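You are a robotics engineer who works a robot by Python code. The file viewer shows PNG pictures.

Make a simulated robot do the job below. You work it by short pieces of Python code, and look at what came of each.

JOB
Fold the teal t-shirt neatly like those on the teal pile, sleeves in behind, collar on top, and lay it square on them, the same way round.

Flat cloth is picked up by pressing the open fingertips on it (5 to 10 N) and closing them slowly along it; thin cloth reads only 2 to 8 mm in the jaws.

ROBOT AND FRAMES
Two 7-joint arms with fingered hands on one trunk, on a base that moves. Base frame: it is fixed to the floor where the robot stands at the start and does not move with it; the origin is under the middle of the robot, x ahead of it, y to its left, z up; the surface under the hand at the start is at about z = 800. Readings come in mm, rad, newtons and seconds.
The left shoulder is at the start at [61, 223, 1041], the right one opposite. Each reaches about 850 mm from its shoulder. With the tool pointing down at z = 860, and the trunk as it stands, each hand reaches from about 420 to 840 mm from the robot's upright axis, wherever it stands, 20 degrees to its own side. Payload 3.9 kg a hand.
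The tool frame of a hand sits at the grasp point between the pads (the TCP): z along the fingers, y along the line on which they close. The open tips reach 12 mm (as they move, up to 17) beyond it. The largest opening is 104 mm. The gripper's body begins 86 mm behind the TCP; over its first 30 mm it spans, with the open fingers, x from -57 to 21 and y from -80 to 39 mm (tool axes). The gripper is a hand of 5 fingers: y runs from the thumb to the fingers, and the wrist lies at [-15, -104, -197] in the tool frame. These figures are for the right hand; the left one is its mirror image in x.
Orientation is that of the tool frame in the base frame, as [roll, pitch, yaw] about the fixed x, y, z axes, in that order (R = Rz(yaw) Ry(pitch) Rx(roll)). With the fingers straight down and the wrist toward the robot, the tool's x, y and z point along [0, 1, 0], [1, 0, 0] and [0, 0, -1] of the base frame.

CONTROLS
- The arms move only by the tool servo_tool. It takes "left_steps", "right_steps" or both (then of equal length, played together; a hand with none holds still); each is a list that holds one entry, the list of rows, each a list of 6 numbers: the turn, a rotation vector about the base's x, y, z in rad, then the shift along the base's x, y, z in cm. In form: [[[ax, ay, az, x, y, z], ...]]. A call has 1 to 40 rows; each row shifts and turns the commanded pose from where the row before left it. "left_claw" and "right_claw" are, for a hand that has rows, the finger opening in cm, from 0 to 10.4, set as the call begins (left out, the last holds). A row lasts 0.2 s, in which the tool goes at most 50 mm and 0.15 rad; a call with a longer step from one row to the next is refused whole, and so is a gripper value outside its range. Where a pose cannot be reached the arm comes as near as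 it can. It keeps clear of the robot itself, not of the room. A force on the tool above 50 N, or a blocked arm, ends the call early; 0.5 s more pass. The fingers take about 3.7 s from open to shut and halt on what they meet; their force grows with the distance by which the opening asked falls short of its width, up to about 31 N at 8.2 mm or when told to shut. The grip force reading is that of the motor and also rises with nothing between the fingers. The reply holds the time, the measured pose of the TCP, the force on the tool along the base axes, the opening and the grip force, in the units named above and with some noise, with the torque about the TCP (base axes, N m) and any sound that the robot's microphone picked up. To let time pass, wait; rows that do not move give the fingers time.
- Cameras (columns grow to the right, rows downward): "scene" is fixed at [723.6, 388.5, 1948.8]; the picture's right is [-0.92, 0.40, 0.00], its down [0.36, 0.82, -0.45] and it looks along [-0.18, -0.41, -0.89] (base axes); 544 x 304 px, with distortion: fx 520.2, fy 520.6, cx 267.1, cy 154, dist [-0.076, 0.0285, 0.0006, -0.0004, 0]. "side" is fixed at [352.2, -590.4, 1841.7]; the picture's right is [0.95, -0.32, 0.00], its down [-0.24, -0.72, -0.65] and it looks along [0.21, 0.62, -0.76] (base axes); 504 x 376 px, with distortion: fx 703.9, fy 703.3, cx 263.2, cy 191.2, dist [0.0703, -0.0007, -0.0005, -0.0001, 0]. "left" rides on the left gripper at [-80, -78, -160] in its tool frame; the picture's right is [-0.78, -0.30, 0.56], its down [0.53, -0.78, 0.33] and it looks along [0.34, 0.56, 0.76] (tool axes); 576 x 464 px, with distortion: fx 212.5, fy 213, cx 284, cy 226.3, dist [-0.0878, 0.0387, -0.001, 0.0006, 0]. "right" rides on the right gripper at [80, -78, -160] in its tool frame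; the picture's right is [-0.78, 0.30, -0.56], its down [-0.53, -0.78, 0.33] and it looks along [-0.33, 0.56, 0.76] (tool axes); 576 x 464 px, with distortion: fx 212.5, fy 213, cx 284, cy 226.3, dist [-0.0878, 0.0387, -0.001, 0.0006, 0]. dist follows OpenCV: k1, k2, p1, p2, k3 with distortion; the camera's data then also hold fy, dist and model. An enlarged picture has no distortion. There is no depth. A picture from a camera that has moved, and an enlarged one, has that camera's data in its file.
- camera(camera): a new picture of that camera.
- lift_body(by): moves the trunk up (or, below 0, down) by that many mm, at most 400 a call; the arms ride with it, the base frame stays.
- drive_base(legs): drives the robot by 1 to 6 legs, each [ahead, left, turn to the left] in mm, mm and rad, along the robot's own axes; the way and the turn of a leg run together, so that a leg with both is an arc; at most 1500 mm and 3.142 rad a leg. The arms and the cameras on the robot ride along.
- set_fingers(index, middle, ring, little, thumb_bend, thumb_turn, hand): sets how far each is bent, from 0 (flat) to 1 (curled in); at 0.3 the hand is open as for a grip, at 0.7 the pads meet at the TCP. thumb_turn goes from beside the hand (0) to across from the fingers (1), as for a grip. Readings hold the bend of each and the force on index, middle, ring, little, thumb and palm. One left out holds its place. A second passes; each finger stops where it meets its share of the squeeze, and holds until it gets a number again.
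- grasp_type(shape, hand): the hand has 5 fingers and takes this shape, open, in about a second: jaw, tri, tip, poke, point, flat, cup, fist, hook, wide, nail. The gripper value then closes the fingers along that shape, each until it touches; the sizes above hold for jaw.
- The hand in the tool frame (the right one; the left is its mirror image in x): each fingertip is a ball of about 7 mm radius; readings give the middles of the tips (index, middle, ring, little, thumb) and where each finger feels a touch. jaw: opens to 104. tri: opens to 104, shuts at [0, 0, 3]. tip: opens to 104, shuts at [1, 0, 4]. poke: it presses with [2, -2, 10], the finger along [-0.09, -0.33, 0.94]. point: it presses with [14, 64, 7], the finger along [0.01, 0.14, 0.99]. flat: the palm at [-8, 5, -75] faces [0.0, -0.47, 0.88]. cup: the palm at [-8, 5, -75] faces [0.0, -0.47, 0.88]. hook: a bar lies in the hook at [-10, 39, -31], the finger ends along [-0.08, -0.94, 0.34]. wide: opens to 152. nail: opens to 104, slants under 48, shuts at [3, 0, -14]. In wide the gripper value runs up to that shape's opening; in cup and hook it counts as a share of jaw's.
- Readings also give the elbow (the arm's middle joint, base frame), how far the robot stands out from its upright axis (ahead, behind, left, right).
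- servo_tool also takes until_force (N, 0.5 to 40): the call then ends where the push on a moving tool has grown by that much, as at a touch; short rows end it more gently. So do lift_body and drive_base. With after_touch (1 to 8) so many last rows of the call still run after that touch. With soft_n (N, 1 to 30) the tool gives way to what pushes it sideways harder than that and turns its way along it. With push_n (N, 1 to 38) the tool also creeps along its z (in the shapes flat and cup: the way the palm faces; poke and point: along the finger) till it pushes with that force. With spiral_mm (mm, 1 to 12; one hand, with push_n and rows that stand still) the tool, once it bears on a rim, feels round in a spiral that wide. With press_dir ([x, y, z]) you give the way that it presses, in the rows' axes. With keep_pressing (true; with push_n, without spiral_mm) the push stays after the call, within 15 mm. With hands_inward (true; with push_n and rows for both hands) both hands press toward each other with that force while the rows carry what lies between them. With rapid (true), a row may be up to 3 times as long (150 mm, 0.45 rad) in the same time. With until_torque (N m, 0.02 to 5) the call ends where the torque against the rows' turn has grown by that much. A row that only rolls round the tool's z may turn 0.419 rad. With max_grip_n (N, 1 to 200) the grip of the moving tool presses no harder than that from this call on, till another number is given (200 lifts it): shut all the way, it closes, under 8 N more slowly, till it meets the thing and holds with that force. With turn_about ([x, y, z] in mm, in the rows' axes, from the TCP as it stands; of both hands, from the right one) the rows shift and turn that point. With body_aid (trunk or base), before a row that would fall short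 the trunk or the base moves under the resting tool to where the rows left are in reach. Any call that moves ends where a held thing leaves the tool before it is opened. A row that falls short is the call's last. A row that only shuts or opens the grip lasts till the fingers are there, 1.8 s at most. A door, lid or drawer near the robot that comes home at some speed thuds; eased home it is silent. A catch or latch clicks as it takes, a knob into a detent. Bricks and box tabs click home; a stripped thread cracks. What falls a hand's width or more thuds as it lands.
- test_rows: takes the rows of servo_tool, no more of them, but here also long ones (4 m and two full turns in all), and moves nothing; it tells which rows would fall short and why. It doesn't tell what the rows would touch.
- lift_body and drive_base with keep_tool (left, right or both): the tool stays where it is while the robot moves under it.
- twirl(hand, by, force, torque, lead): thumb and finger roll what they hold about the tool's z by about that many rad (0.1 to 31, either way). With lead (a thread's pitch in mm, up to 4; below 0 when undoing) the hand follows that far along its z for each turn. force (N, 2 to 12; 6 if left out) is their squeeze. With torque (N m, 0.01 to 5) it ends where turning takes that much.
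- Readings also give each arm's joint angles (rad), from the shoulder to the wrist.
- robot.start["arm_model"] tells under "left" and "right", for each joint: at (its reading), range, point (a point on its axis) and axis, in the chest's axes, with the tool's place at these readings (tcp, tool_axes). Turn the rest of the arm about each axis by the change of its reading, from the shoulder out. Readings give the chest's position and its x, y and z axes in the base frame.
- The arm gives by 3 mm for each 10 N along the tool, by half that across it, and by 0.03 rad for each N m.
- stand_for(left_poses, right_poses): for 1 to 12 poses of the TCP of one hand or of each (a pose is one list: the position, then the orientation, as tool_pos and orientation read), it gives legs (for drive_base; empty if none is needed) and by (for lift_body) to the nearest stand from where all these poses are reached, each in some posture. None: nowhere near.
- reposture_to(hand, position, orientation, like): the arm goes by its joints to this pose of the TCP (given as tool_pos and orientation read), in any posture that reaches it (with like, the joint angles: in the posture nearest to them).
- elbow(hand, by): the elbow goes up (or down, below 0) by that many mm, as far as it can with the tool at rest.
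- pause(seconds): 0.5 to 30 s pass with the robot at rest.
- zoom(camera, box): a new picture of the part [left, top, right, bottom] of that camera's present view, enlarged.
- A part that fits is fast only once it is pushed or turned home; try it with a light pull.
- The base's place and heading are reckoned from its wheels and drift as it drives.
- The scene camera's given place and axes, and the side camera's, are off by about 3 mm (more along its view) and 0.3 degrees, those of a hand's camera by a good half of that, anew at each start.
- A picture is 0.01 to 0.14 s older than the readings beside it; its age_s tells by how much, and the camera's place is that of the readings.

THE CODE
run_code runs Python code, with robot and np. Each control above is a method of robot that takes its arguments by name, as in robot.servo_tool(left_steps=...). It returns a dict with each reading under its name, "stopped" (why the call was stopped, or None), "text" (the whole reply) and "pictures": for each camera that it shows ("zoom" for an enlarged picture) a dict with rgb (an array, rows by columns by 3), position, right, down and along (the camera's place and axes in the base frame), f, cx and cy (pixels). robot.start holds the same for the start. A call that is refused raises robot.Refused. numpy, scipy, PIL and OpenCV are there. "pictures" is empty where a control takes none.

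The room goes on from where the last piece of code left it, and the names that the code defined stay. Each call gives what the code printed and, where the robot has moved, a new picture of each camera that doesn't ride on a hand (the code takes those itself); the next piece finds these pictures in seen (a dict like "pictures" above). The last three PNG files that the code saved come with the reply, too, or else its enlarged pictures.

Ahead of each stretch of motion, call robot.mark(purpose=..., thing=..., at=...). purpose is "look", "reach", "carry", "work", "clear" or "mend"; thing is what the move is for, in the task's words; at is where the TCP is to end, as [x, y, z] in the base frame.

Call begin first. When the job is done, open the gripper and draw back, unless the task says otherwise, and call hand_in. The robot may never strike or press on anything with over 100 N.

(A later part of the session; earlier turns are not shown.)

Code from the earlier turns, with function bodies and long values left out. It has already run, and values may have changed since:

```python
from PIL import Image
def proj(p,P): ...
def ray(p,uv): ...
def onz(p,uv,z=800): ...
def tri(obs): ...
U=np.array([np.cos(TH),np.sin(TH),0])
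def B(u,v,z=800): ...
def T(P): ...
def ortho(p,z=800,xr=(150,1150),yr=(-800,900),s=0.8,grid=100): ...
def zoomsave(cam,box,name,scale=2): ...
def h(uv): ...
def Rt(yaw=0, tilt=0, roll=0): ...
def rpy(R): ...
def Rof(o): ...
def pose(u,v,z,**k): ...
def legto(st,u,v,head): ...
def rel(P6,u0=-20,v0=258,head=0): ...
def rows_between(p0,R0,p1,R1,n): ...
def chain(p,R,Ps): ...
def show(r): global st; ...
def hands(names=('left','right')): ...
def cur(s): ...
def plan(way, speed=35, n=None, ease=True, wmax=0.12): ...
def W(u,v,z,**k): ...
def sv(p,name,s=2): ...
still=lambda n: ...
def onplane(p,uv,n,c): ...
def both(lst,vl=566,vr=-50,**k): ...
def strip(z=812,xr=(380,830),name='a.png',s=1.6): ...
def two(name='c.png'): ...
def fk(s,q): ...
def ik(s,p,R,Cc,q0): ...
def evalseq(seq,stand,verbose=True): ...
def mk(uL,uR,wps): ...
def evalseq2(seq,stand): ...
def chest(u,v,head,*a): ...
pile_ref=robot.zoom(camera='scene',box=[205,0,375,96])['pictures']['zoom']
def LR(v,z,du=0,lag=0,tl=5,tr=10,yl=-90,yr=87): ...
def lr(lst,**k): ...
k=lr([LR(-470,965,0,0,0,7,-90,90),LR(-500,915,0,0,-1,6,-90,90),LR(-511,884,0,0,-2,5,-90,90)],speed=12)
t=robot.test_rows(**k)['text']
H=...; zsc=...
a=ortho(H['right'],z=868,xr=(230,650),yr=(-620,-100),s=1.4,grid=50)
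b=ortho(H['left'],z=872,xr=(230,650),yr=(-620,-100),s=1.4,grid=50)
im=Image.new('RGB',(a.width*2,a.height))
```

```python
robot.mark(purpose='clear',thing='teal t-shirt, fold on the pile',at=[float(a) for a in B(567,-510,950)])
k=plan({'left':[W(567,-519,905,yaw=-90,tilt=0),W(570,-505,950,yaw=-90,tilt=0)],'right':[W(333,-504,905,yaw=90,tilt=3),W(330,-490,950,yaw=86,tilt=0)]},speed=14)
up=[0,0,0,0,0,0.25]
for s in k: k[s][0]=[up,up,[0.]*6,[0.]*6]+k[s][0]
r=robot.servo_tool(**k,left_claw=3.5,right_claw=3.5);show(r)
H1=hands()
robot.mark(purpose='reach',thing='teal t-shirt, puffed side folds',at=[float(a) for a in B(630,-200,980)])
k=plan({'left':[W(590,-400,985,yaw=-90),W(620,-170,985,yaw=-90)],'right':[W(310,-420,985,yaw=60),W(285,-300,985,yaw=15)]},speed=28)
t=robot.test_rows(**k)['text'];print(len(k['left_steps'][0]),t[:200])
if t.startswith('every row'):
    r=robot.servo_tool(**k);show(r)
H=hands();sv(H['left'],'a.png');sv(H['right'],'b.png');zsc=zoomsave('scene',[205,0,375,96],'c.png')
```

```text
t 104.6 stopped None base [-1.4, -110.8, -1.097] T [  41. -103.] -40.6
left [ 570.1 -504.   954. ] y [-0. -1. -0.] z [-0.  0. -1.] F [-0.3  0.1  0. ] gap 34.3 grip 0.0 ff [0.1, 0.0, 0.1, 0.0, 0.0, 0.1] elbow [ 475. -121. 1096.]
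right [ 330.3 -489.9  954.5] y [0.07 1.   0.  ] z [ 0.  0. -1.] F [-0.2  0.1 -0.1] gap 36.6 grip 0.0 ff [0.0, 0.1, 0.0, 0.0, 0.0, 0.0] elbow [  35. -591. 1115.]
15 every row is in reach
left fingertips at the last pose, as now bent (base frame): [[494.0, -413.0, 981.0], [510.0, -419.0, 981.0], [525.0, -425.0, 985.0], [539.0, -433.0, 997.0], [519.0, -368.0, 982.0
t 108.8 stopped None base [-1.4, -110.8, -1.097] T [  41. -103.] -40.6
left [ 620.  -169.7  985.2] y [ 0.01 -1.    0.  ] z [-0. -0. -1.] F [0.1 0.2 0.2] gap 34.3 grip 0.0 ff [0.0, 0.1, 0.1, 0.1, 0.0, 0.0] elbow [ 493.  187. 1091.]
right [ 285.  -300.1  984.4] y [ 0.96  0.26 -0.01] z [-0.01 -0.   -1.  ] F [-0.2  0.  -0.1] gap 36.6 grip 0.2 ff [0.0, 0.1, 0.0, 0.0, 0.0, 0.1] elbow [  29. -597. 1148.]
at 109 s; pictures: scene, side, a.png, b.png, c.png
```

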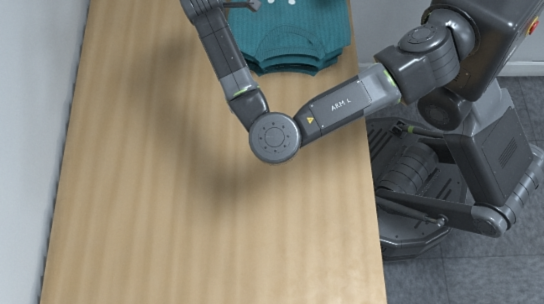

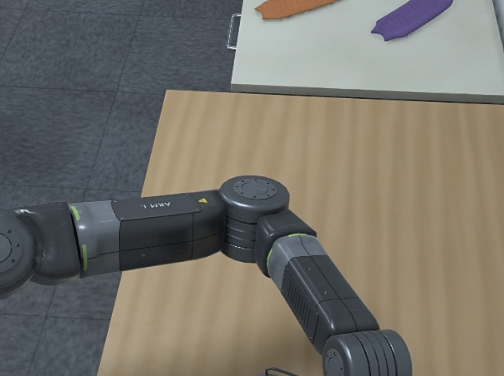

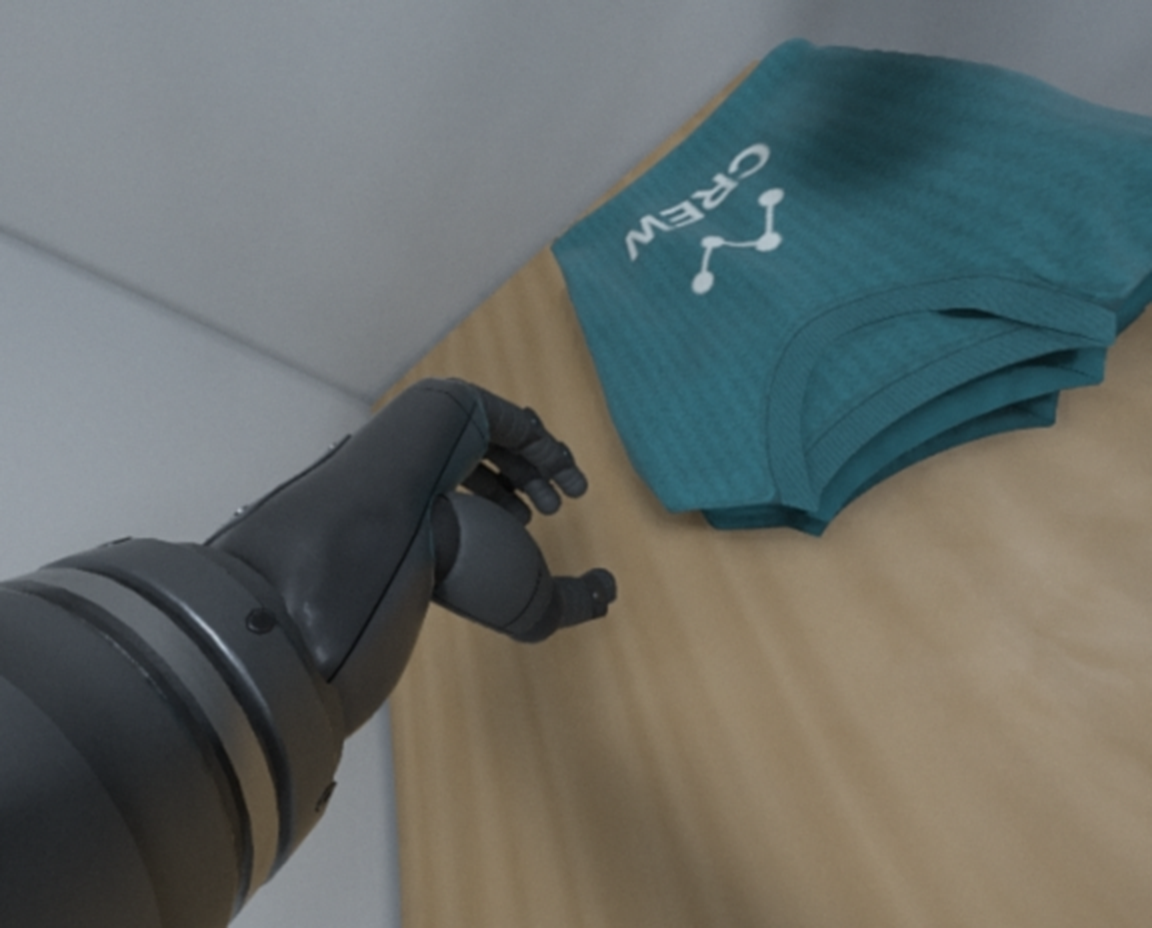

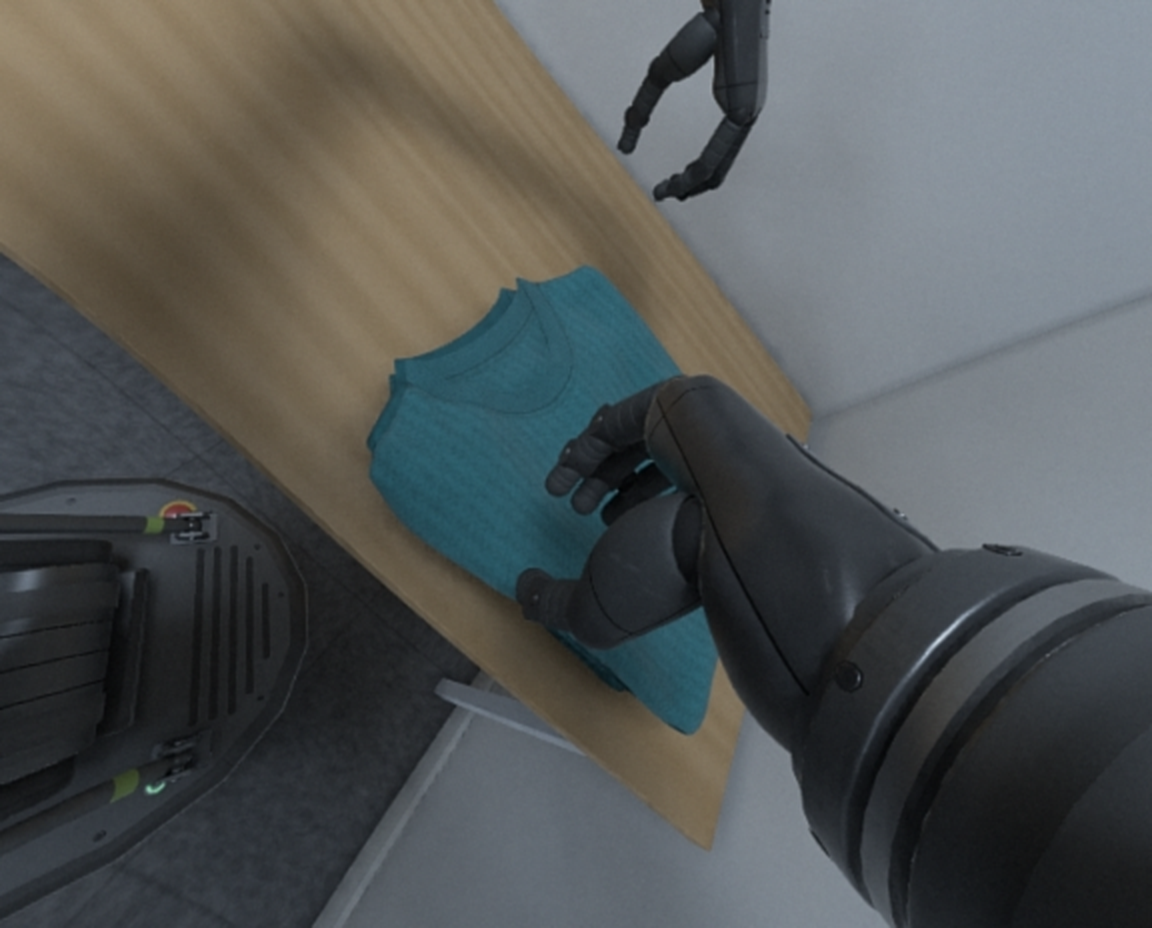

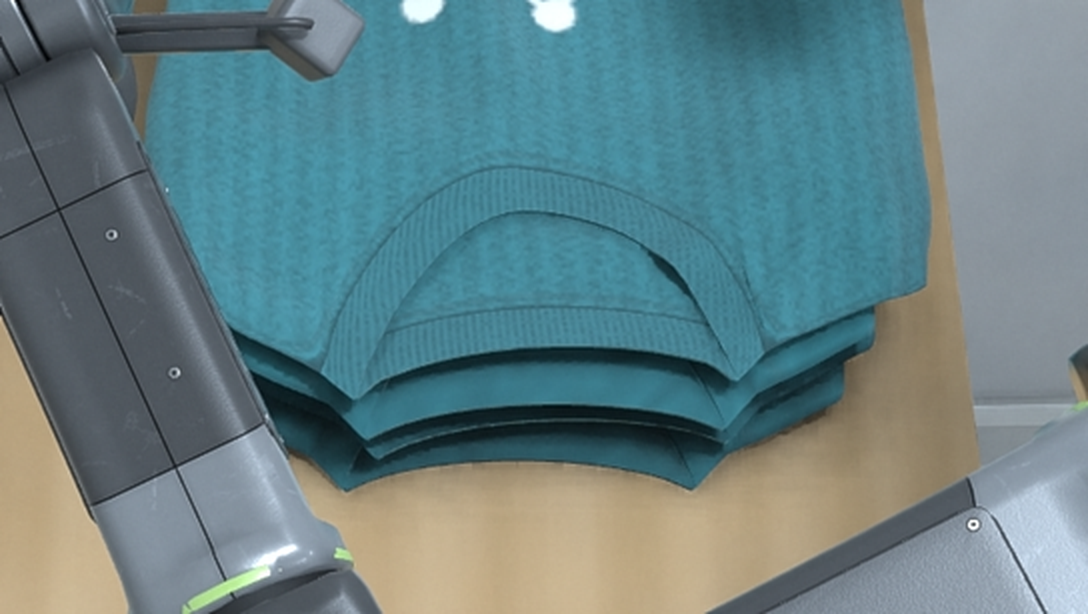

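```python
HL,HR=H['left'],H['right']
for name,obs in {
 'far shoulder':[(HL,h((669,511))),(HR,h((587,266)))],
 'far neck':[(HL,h((812,512))),(HR,h((517,278)))],
 'near neck':[(HL,h((1115,342))),(HR,h((396,359)))],
 'near fold corner':[(HL,h((800,41))),(HR,h((690,734)))],
 'near shoulder (scene)':[(zsc,h((925,288))),(HR,h((370,477)))],
 'far neck (scene)':[(zsc,h((357,400))),(HR,h((517,278)))],
 'near neck (scene)':[(zsc,h((737,381))),(HR,h((396,359)))],
 'dot3 (scene)':[(zsc,h((555,14))),(HL,h((768,242)))],
 'front neckline':[(HL,h((800,325))),(HR,h((556,402)))],
 }.items():
    X,e=tri(obs);print(name,T(X).round(),e)
a=ortho(HL,z=880,xr=(230,680),yr=(-600,-100),s=1.5,grid=50);b=ortho(HR,z=880,xr=(230,680),yr=(-600,-100),s=1.5,grid=50)
im=Image.new('RGB',(a.width*2,a.height));im.paste(a,(0,0));im.paste(b,(a.width,0));im.save('a.png')
im=Image.new('RGB',(1152,464));im.paste(Image.fromarray(H1['left']['rgb']),(0,0));im.paste(Image.fromarray(H1['right']['rgb']),(576,0));im.resize((1728,696),Image.LANCZOS).save('b.png')
zr6=zoomsave('right',[170,200,370,380],'c.png')
```

```text
far shoulder [ 600. -195.  879.] [array([3. , 2.2]), array([2.1, 0.5])]
far neck [ 526. -160.  857.] [array([1.8, 1.2]), array([1.1, 0.5])]
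near neck [ 365. -166.  856.] [array([9.8, 1.4]), array([3.5, 1.7])]
near fold corner [ 303. -528.  873.] [array([-0.2, -0.2]), array([-0.3, -0. ])]
near shoulder (scene) [ 284. -218.  868.] [array([3. , 1.9]), array([ 2.3, -0.5])]
far neck (scene) [ 518. -164.  867.] [array([3.8, 5.2]), array([ 2.6, -0. ])]
near neck (scene) [ 362. -168.  869.] [array([7.1, 5.6]), array([ 5.2, -0.6])]
dot3 (scene) [ 431. -380.  850.] [array([0.3, 6.6]), array([-1.9, -2.7])]
front neckline [ 458. -276.  855.] [array([4. , 2.3]), array([3.3, 0.8])]
at 109 s; pictures: a.png, b.png, c.png
```

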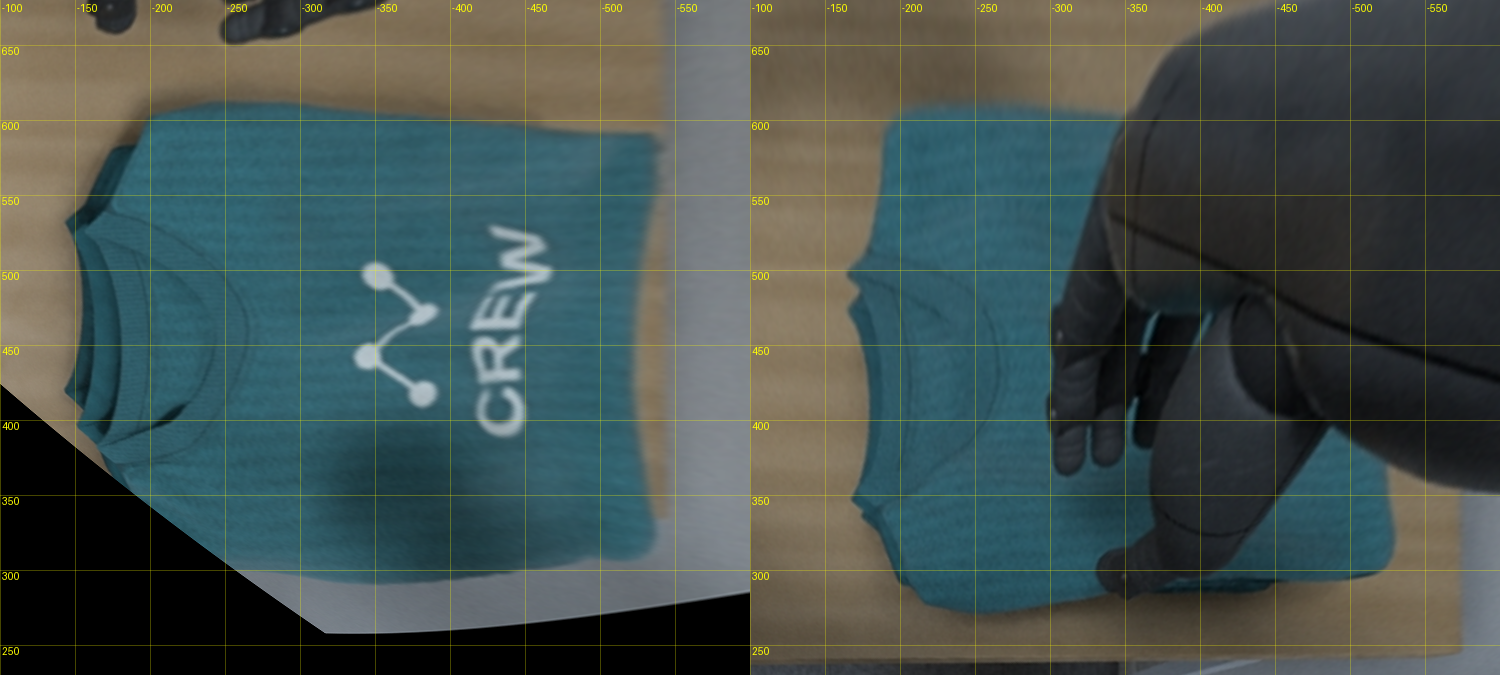

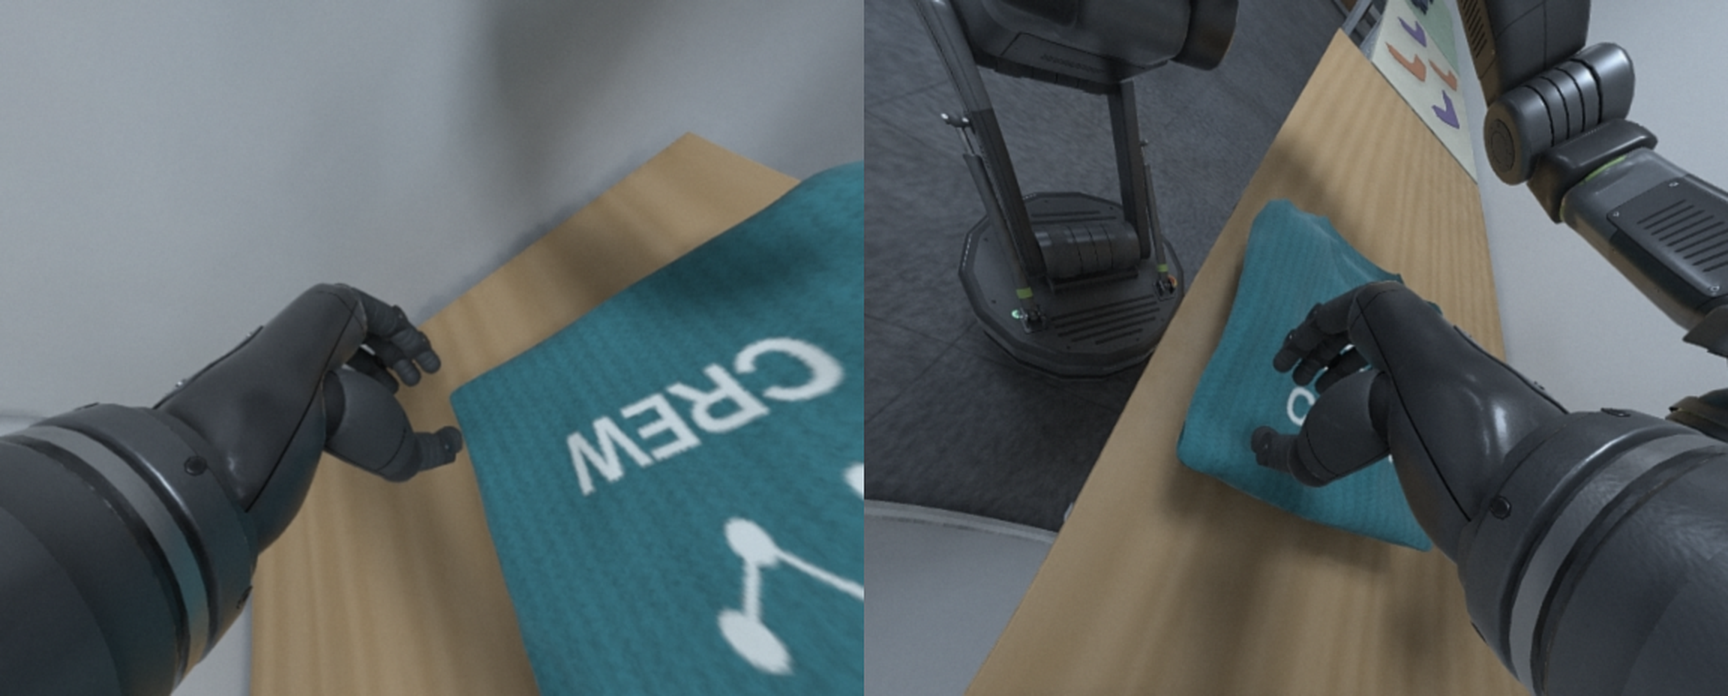

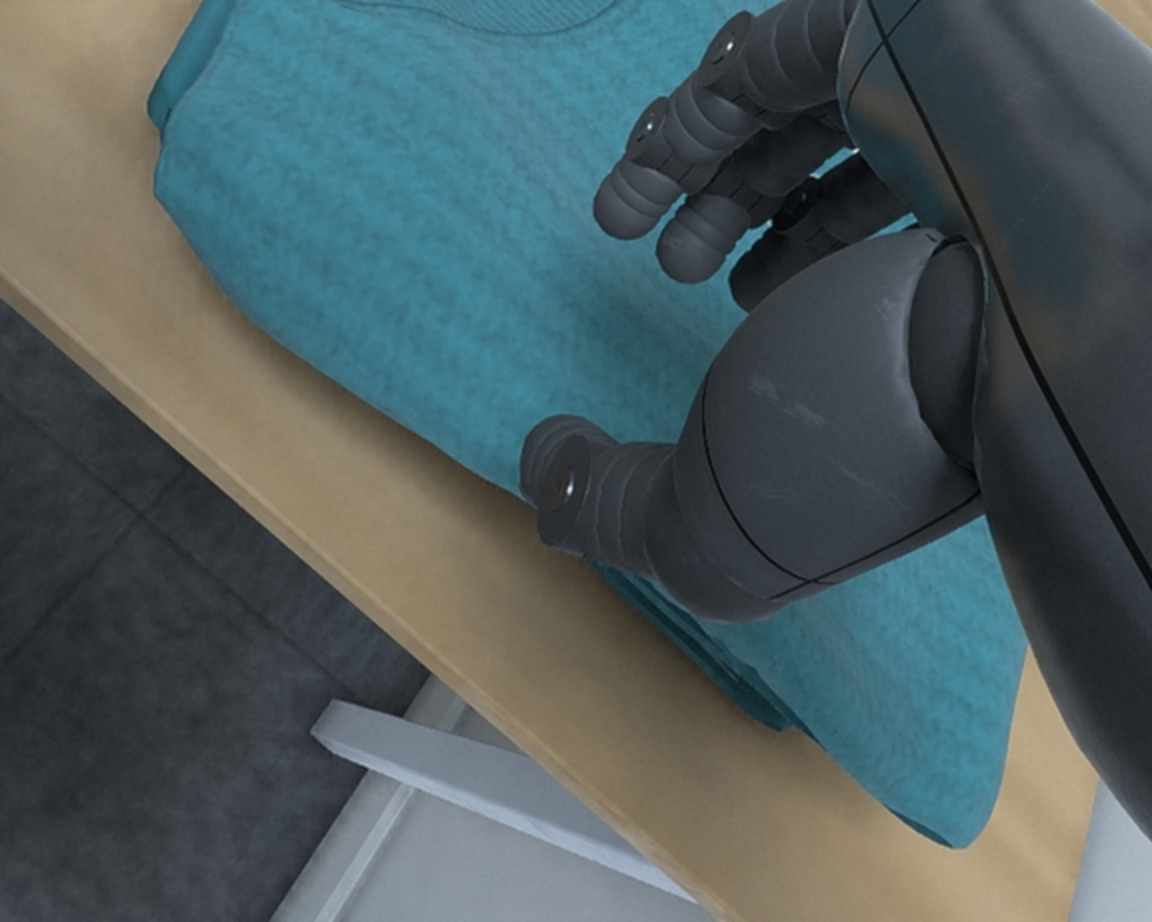

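```python
robot.mark(purpose='mend',thing='teal t-shirt: push the far side fold in, flush with the pile',at=[float(a) for a in B(578,-268,861)])
k=plan({'left':[W(645,-245,910,yaw=-92),W(640,-268,861,yaw=-92)]},speed=22)
k2=k['left_steps'][0]
d=-U*(640-578)/7/10
k2+= [[0,0,0,float(d[0]),float(d[1]),0]]*7
t=robot.test_rows(**k)['text'];print(len(k2),t[:100])
r=robot.servo_tool(**k,left_claw=6.5);show(r)
H=hands();sv(H['left'],'a.png');sv(H['right'],'b.png');zsc=zoomsave('scene',[205,0,375,96],'c.png')
```

```text
17 every row is in reach
left fingertips at the last pose, as now bent (base frame): [[418.0, -487.0, 8
t 112.8 stopped None base [-1.4, -110.8, -1.097] T [  41. -103.] -40.6
left [ 578.6 -266.9  860.8] y [-0.03 -1.   -0.  ] z [-0.  0. -1.] F [2.7 0.7 1.3] gap 66.6 grip 0.0 ff [0.0, 0.1, 0.0, 0.0, 0.0, 0.0] elbow [ 494.  121. 1027.]
right [ 285.6 -299.7  984.5] y [ 0.96  0.26 -0.01] z [-0.01 -0.   -1.  ] F [-0.2 -0.1 -0.1] gap 36.6 grip 0.1 ff [0.0, 0.0, 0.0, 0.0, 0.0, 0.1] elbow [  30. -597. 1147.]
at 113 s; pictures: scene, side, a.png, b.png, c.png
```

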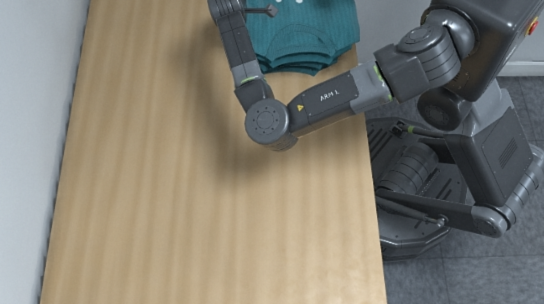

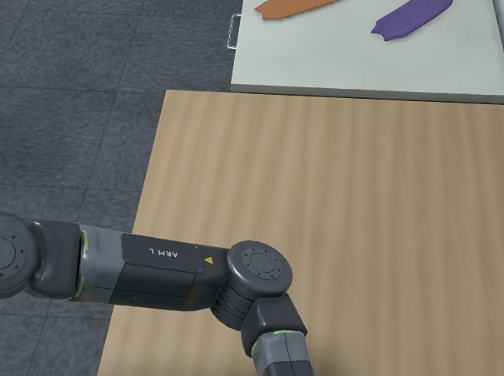

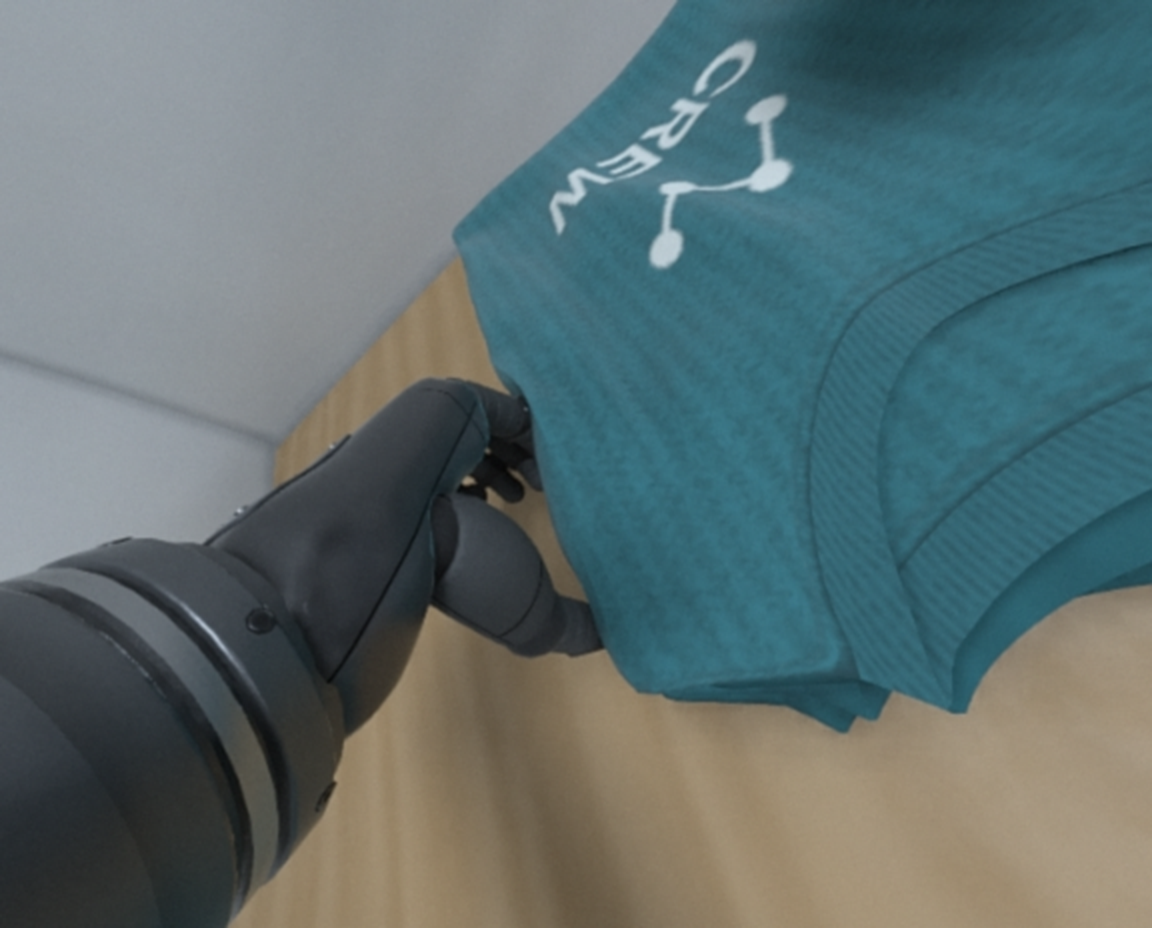

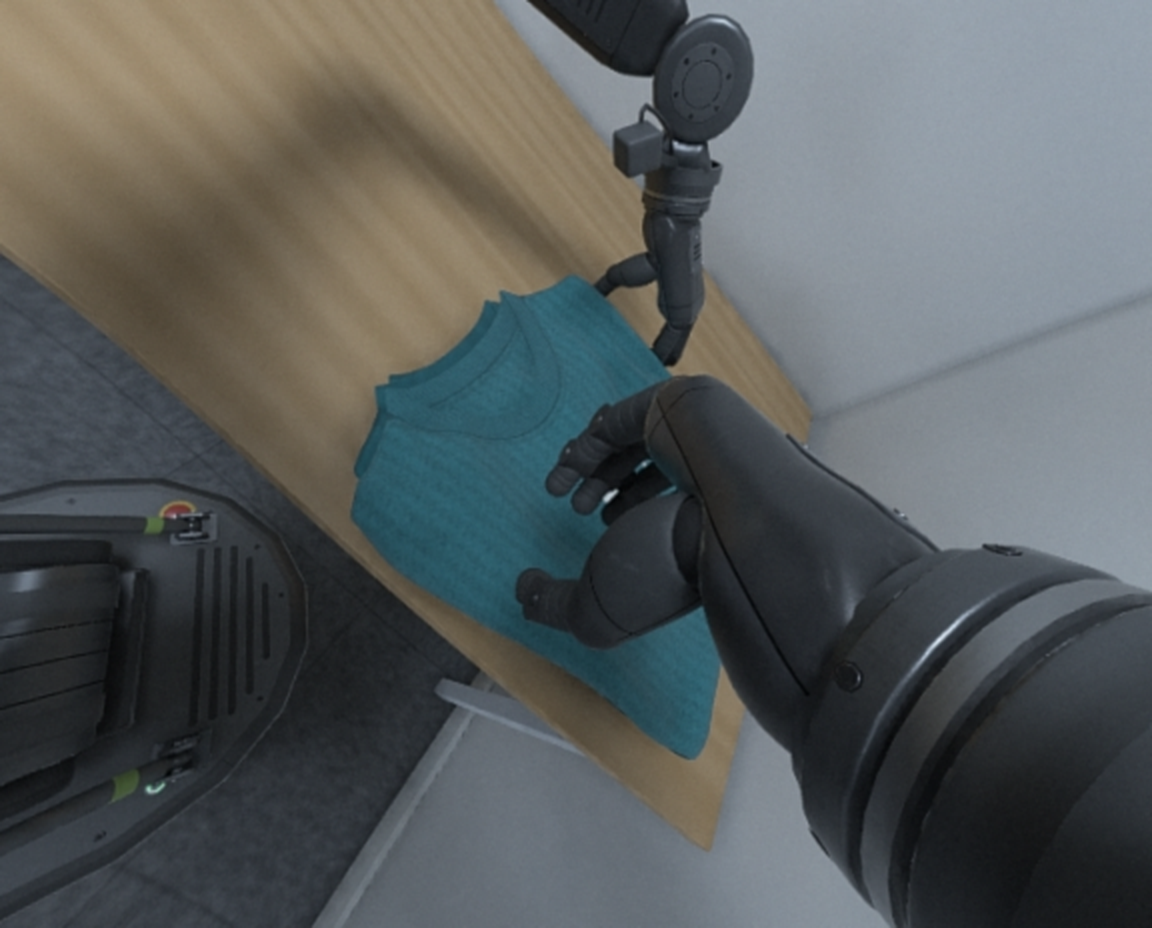

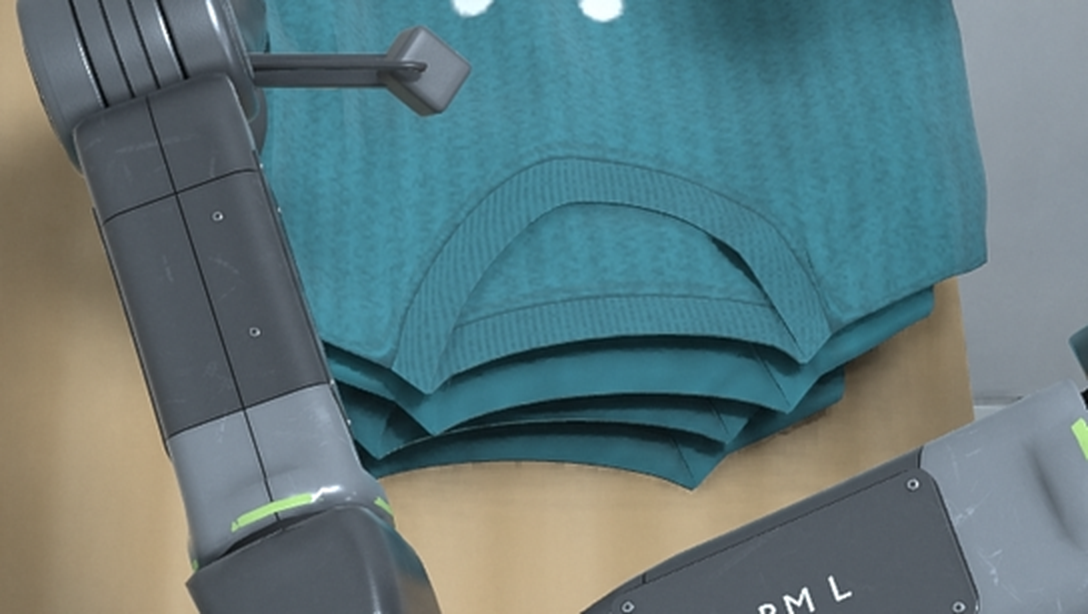

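```python
z_push=zsc
robot.mark(purpose='mend',thing='top shirt of the teal pile: slide it back in line',at=[float(a) for a in B(290,-280,851)])
k=plan({'left':[W(592,-267,863,yaw=-92),W(608,-267,868,yaw=-92),W(612,-267,870,yaw=-92)],
        'right':[W(245,-295,965,yaw=55),W(205,-282,905,yaw=98,tilt=-1),W(202,-280,851,yaw=105,tilt=-1)]},speed=24)
t=robot.test_rows(**k)['text'];print(len(k['left_steps'][0]),t[:700])
if t.startswith('every row'):
    r=robot.servo_tool(**k,right_claw=9.0);show(r);print(r['right_joint angles'],r['right_fingertips'])
    H=hands();sv(H['left'],'a.png');sv(H['right'],'b.png');zsc=zoomsave('scene',[205,0,375,96],'c.png')
```

```text
17 every row is in reach
left fingertips at the last pose, as now bent (base frame): [[443.0, -513.0, 866.0], [458.0, -520.0, 866.0], [472.0, -527.0, 870.0], [485.0, -535.0, 882.0], [481.0, -443.0, 866.0]]
right fingertips at the last pose, as now bent (base frame): [[78.0, -310.0, 847.0], [94.0, -313.0, 847.0], [110.0, -315.0, 851.0], [127.0, -314.0, 864.0], [77.0, -362.0, 849.0]]
t 116.6 stopped None base [-1.4, -110.8, -1.097] T [  41. -103.] -40.6
left [ 611.3 -267.8  869.2] y [-0.04 -1.   -0.  ] z [-0.  0. -1.] F [-0.1  0.2  0.2] gap 66.8 grip 0.0 ff [0.0, 0.0, 0.1, 0.0, 0.1, 0.0] elbow [ 499.  107. 1032.]
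right [ 201.6 -279.9  851.6] y [-0.26  0.97 -0.01] z [-0.   -0.01 -1.  ] F [-0.2  0.1 -0.1] gap 90.3 grip 0.0 ff [0.0, 0.0, 0.0, 0.0, 0.0, 0.0] elbow [  22. -583. 1061.]
[1.26, 0.548, -1.564, 2.073, 1.777, -1.244, -1.105] [[6.2, 51.9, 3.2], [-10.8, 52.1, 3.9], [-26.4, 53.4, 0.7], [-42.7, 52.4, -15.6], [-0.3, -52.9, 3.1]]
at 117 s; pictures: scene, side, a.png, b.png, c.png
```

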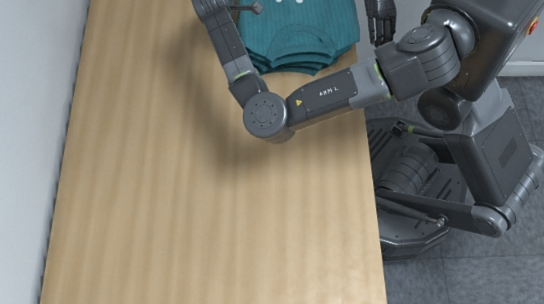

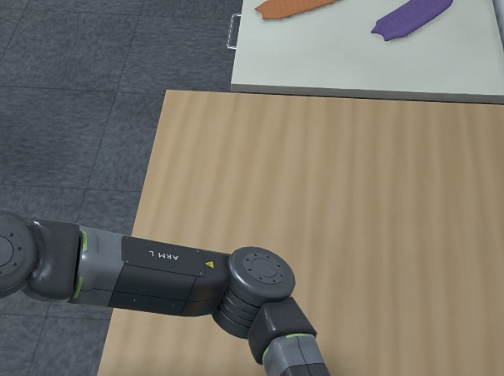

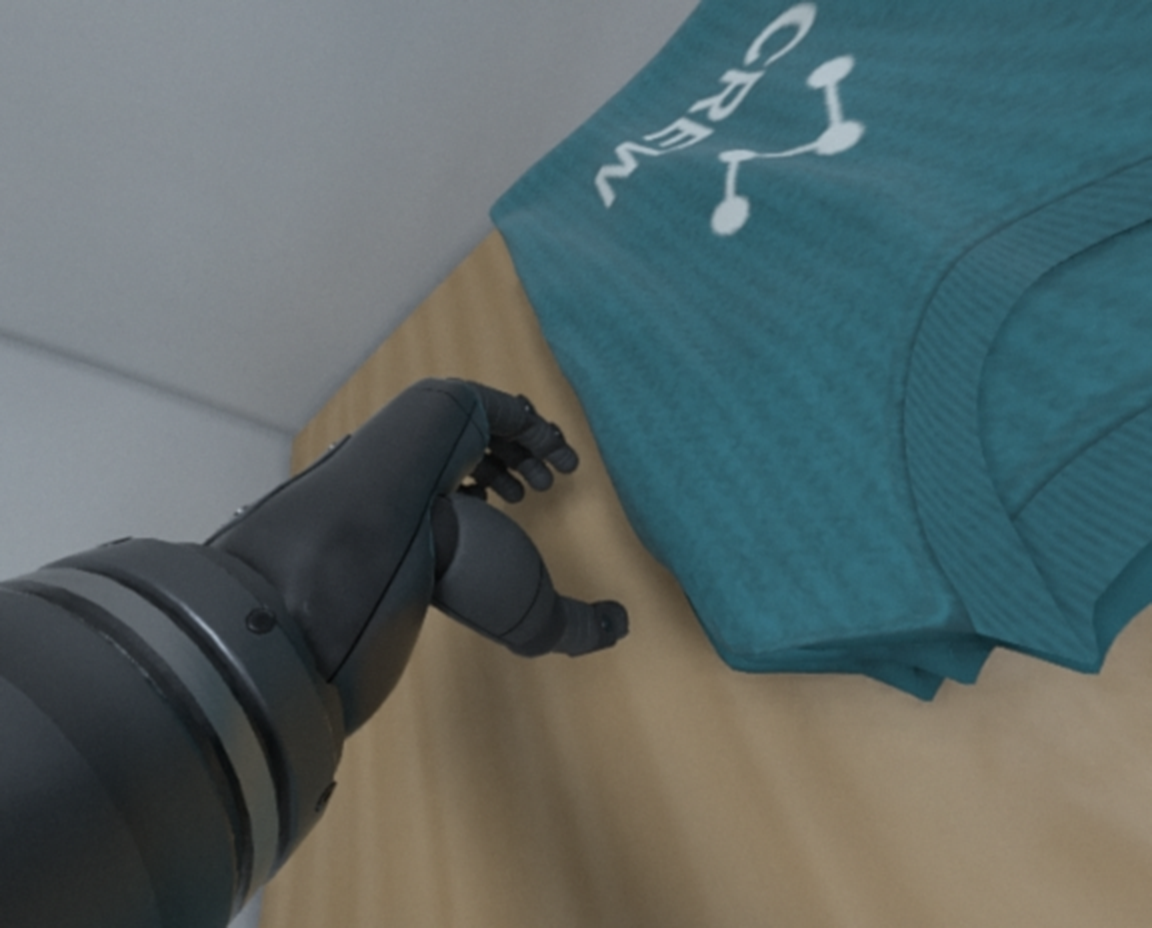

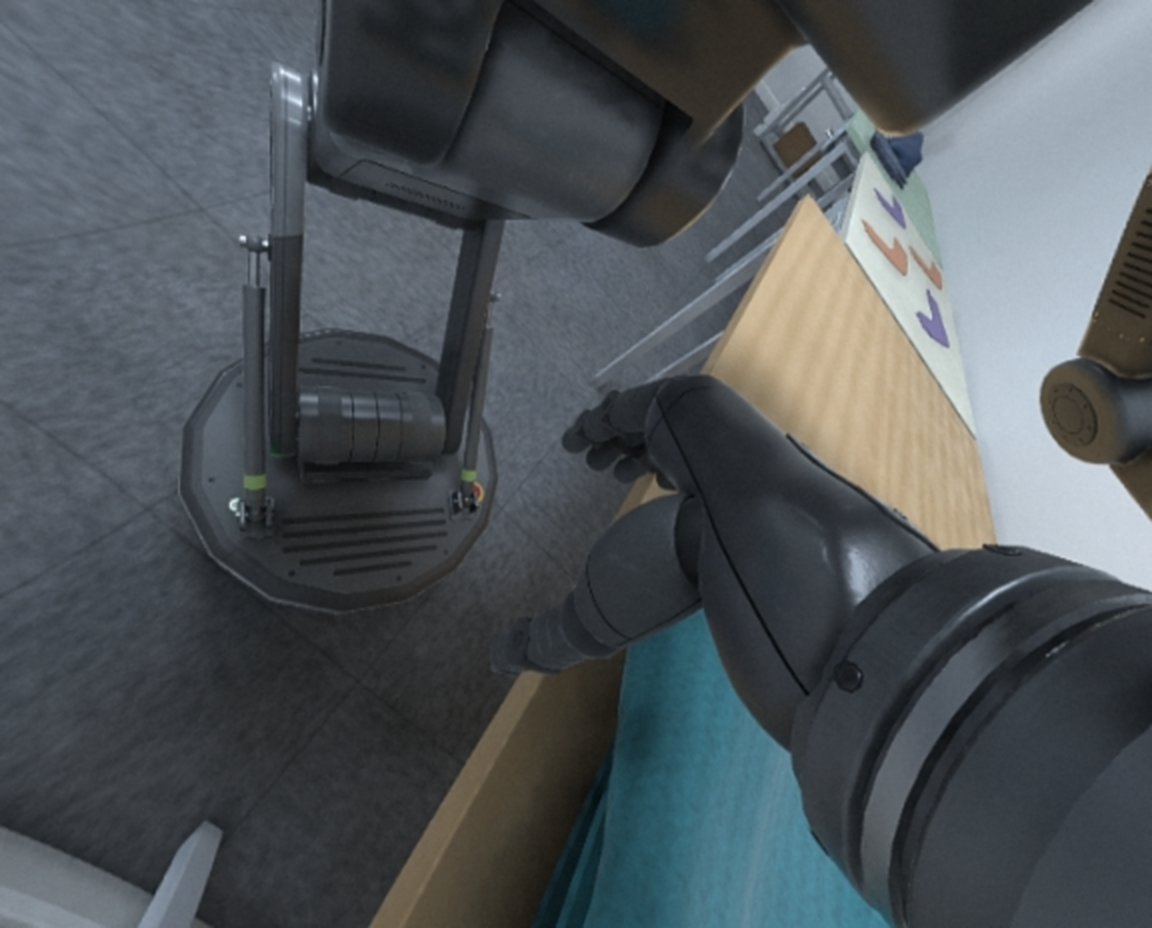

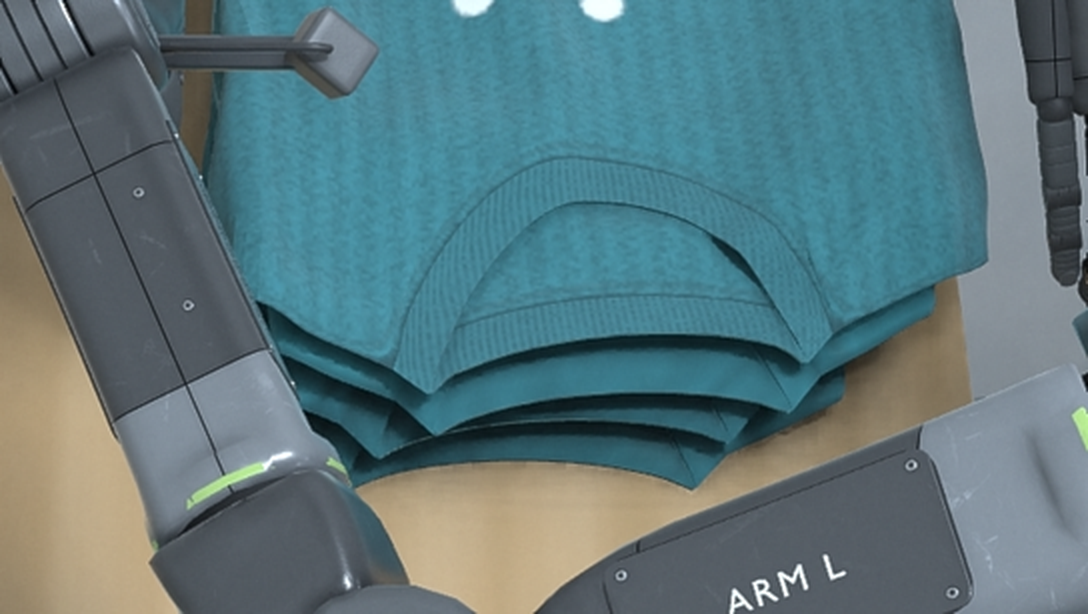

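```python
k=plan({'right':[W(283,-280,851,yaw=105,tilt=-1)]},speed=9)
t=robot.test_rows(**k)['text'];print(len(k['right_steps'][0]),t[:100])
r=robot.servo_tool(**k);show(r)
H=hands();two('a.png');zsc=zoomsave('scene',[205,0,375,96],'b.png');sv(pile_ref,'c.png')
```

```text
12 every row is in reach
right fingertips at the last pose, as now bent (base frame): [[156.0, -315.0, 
t 119.4 stopped None base [-1.4, -110.8, -1.097] T [  41. -103.] -40.6
left [ 611.5 -267.8  869.8] y [-0.04 -1.   -0.  ] z [-0.  0. -1.] F [0.  0.  0.1] gap 66.8 grip 0.0 ff [0.1, 0.0, 0.0, 0.1, 0.0, 0.0] elbow [ 500.  107. 1032.]
right [ 282.5 -280.1  850.9] y [-0.26  0.97 -0.02] z [ 0.01 -0.02 -1.  ] F [-1.7  0.5  0.1] gap 90.4 grip 0.1 ff [0.0, 0.1, 0.4, 0.0, 0.5, 0.1] elbow [  79. -557. 1063.]
at 119 s; pictures: scene, side, a.png, b.png, c.png
```

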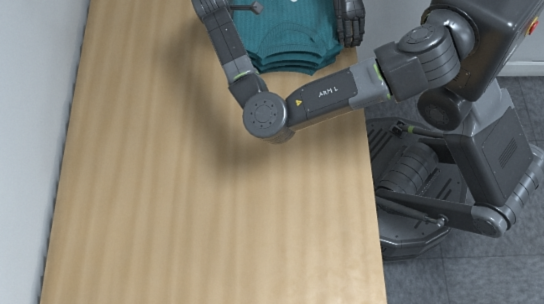

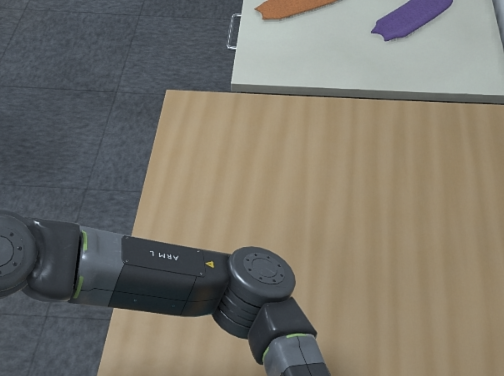

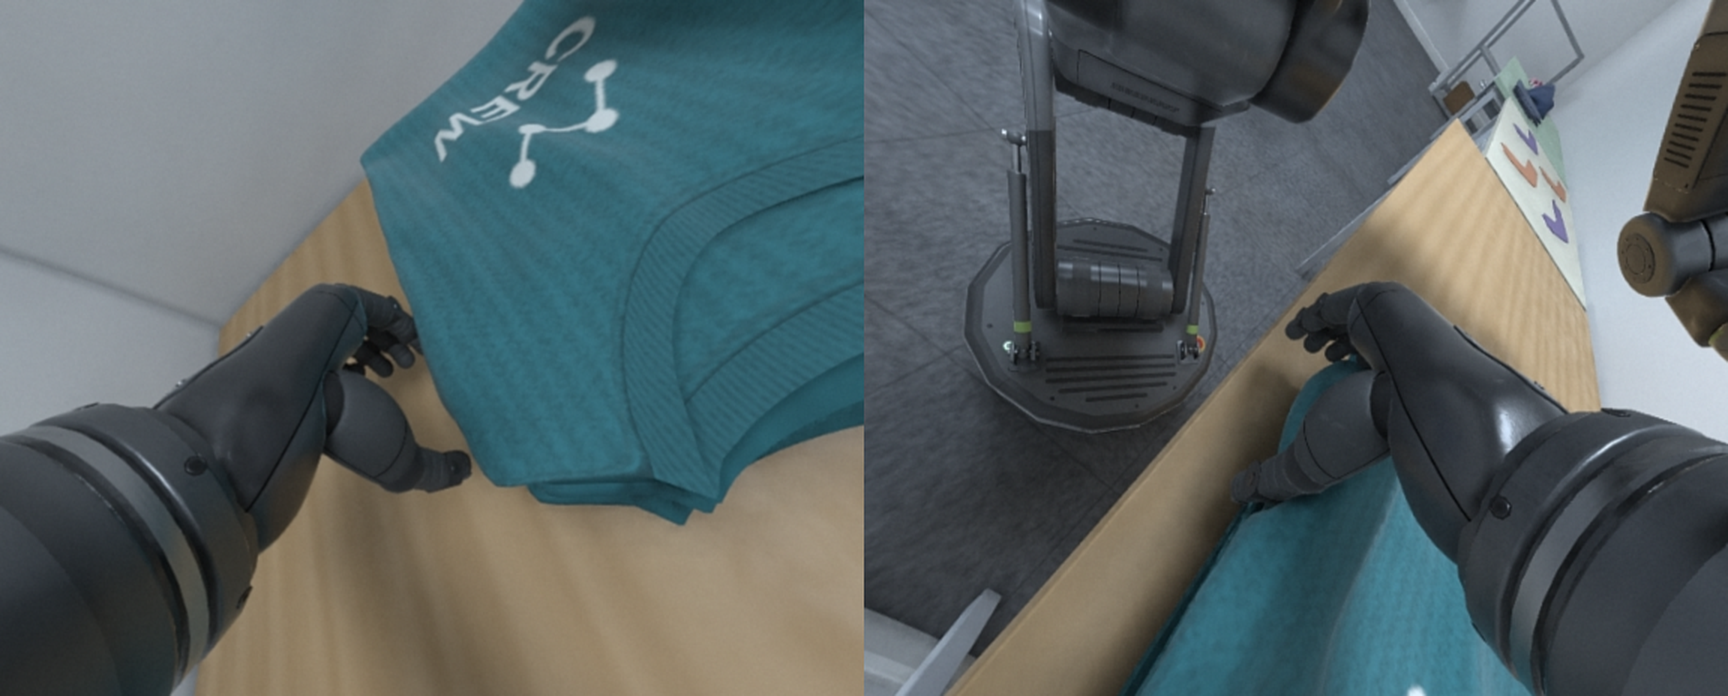

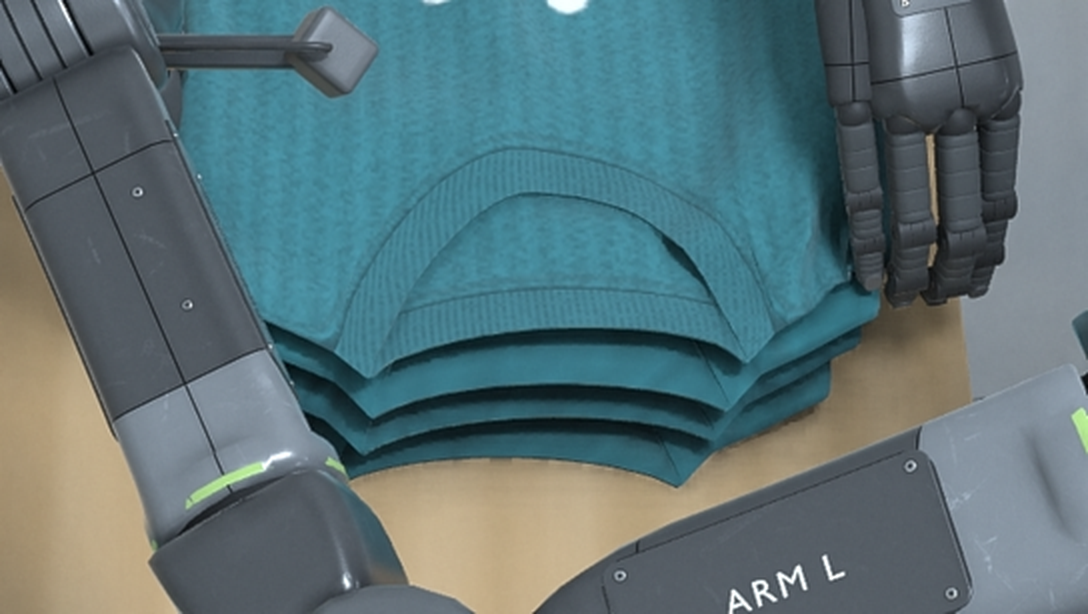

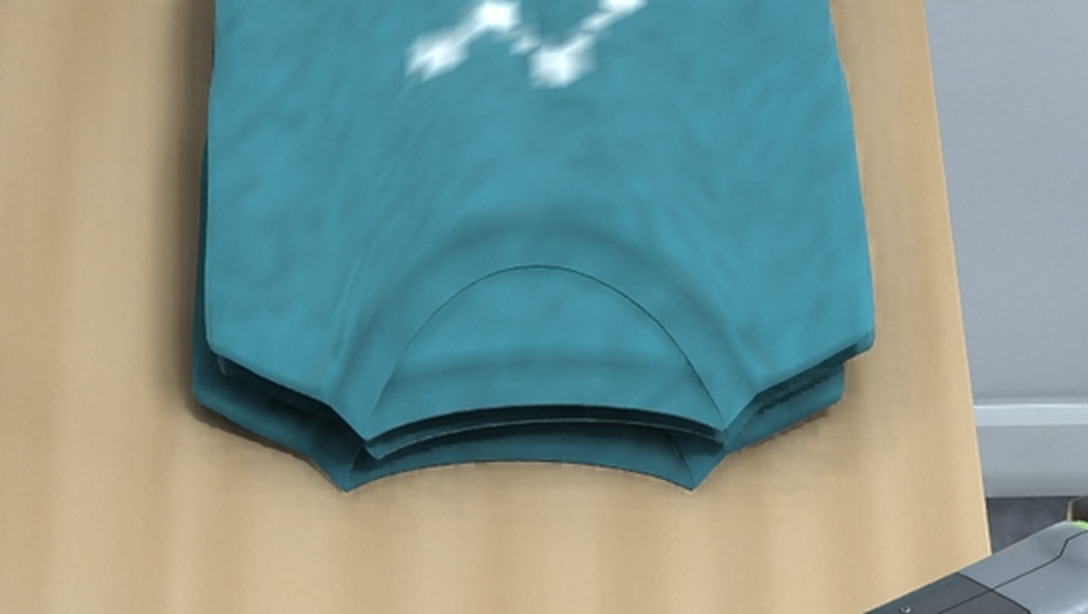

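```python
robot.mark(purpose='mend',thing='teal t-shirt: tuck both side folds in',at=[float(a) for a in B(560,-266,874)])
k=plan({'left':[W(614,-268,872,yaw=-92),W(610,-268,875,yaw=-92),W(562,-266,875,yaw=-90)],
        'right':[W(262,-278,856,yaw=105,tilt=-1),W(264,-272,873,yaw=105,tilt=-1),W(318,-270,873,yaw=104,tilt=-1)]},speed=9)
t=robot.test_rows(**k)['text'];print(len(k['right_steps'][0]),t[:100])
r=robot.servo_tool(**k,until_force=4);show(r)
H=hands();sv(H['left'],'a.png');sv(H['right'],'b.png');zsc=zoomsave('scene',[205,0,375,96],'c.png')
```

```text
13 every row is in reach
left fingertips at the last pose, as now bent (base frame): [[398.0, -494.0, 8
t 123.8 stopped None base [-1.4, -110.8, -1.097] T [  41. -103.] -40.6
left [ 562.1 -266.4  875. ] y [-0.01 -1.    0.01] z [ 0.   -0.01 -1.  ] F [ 1.6 -0.2  0.9] gap 66.6 grip 0.1 ff [0.0, 0.0, 0.0, 0.0, 0.0, 0.0] elbow [ 495.  129. 1034.]
right [ 319.  -270.3  873.2] y [-0.25  0.97 -0.01] z [ 0.   -0.01 -1.  ] F [-1.6 -0.1  1.7] gap 88.7 grip 2.2 ff [0.0, 0.0, 0.1, 0.0, 0.0, 0.0] elbow [ 109. -540. 1074.]
at 126 s; pictures: scene, side, a.png, b.png, c.png
```

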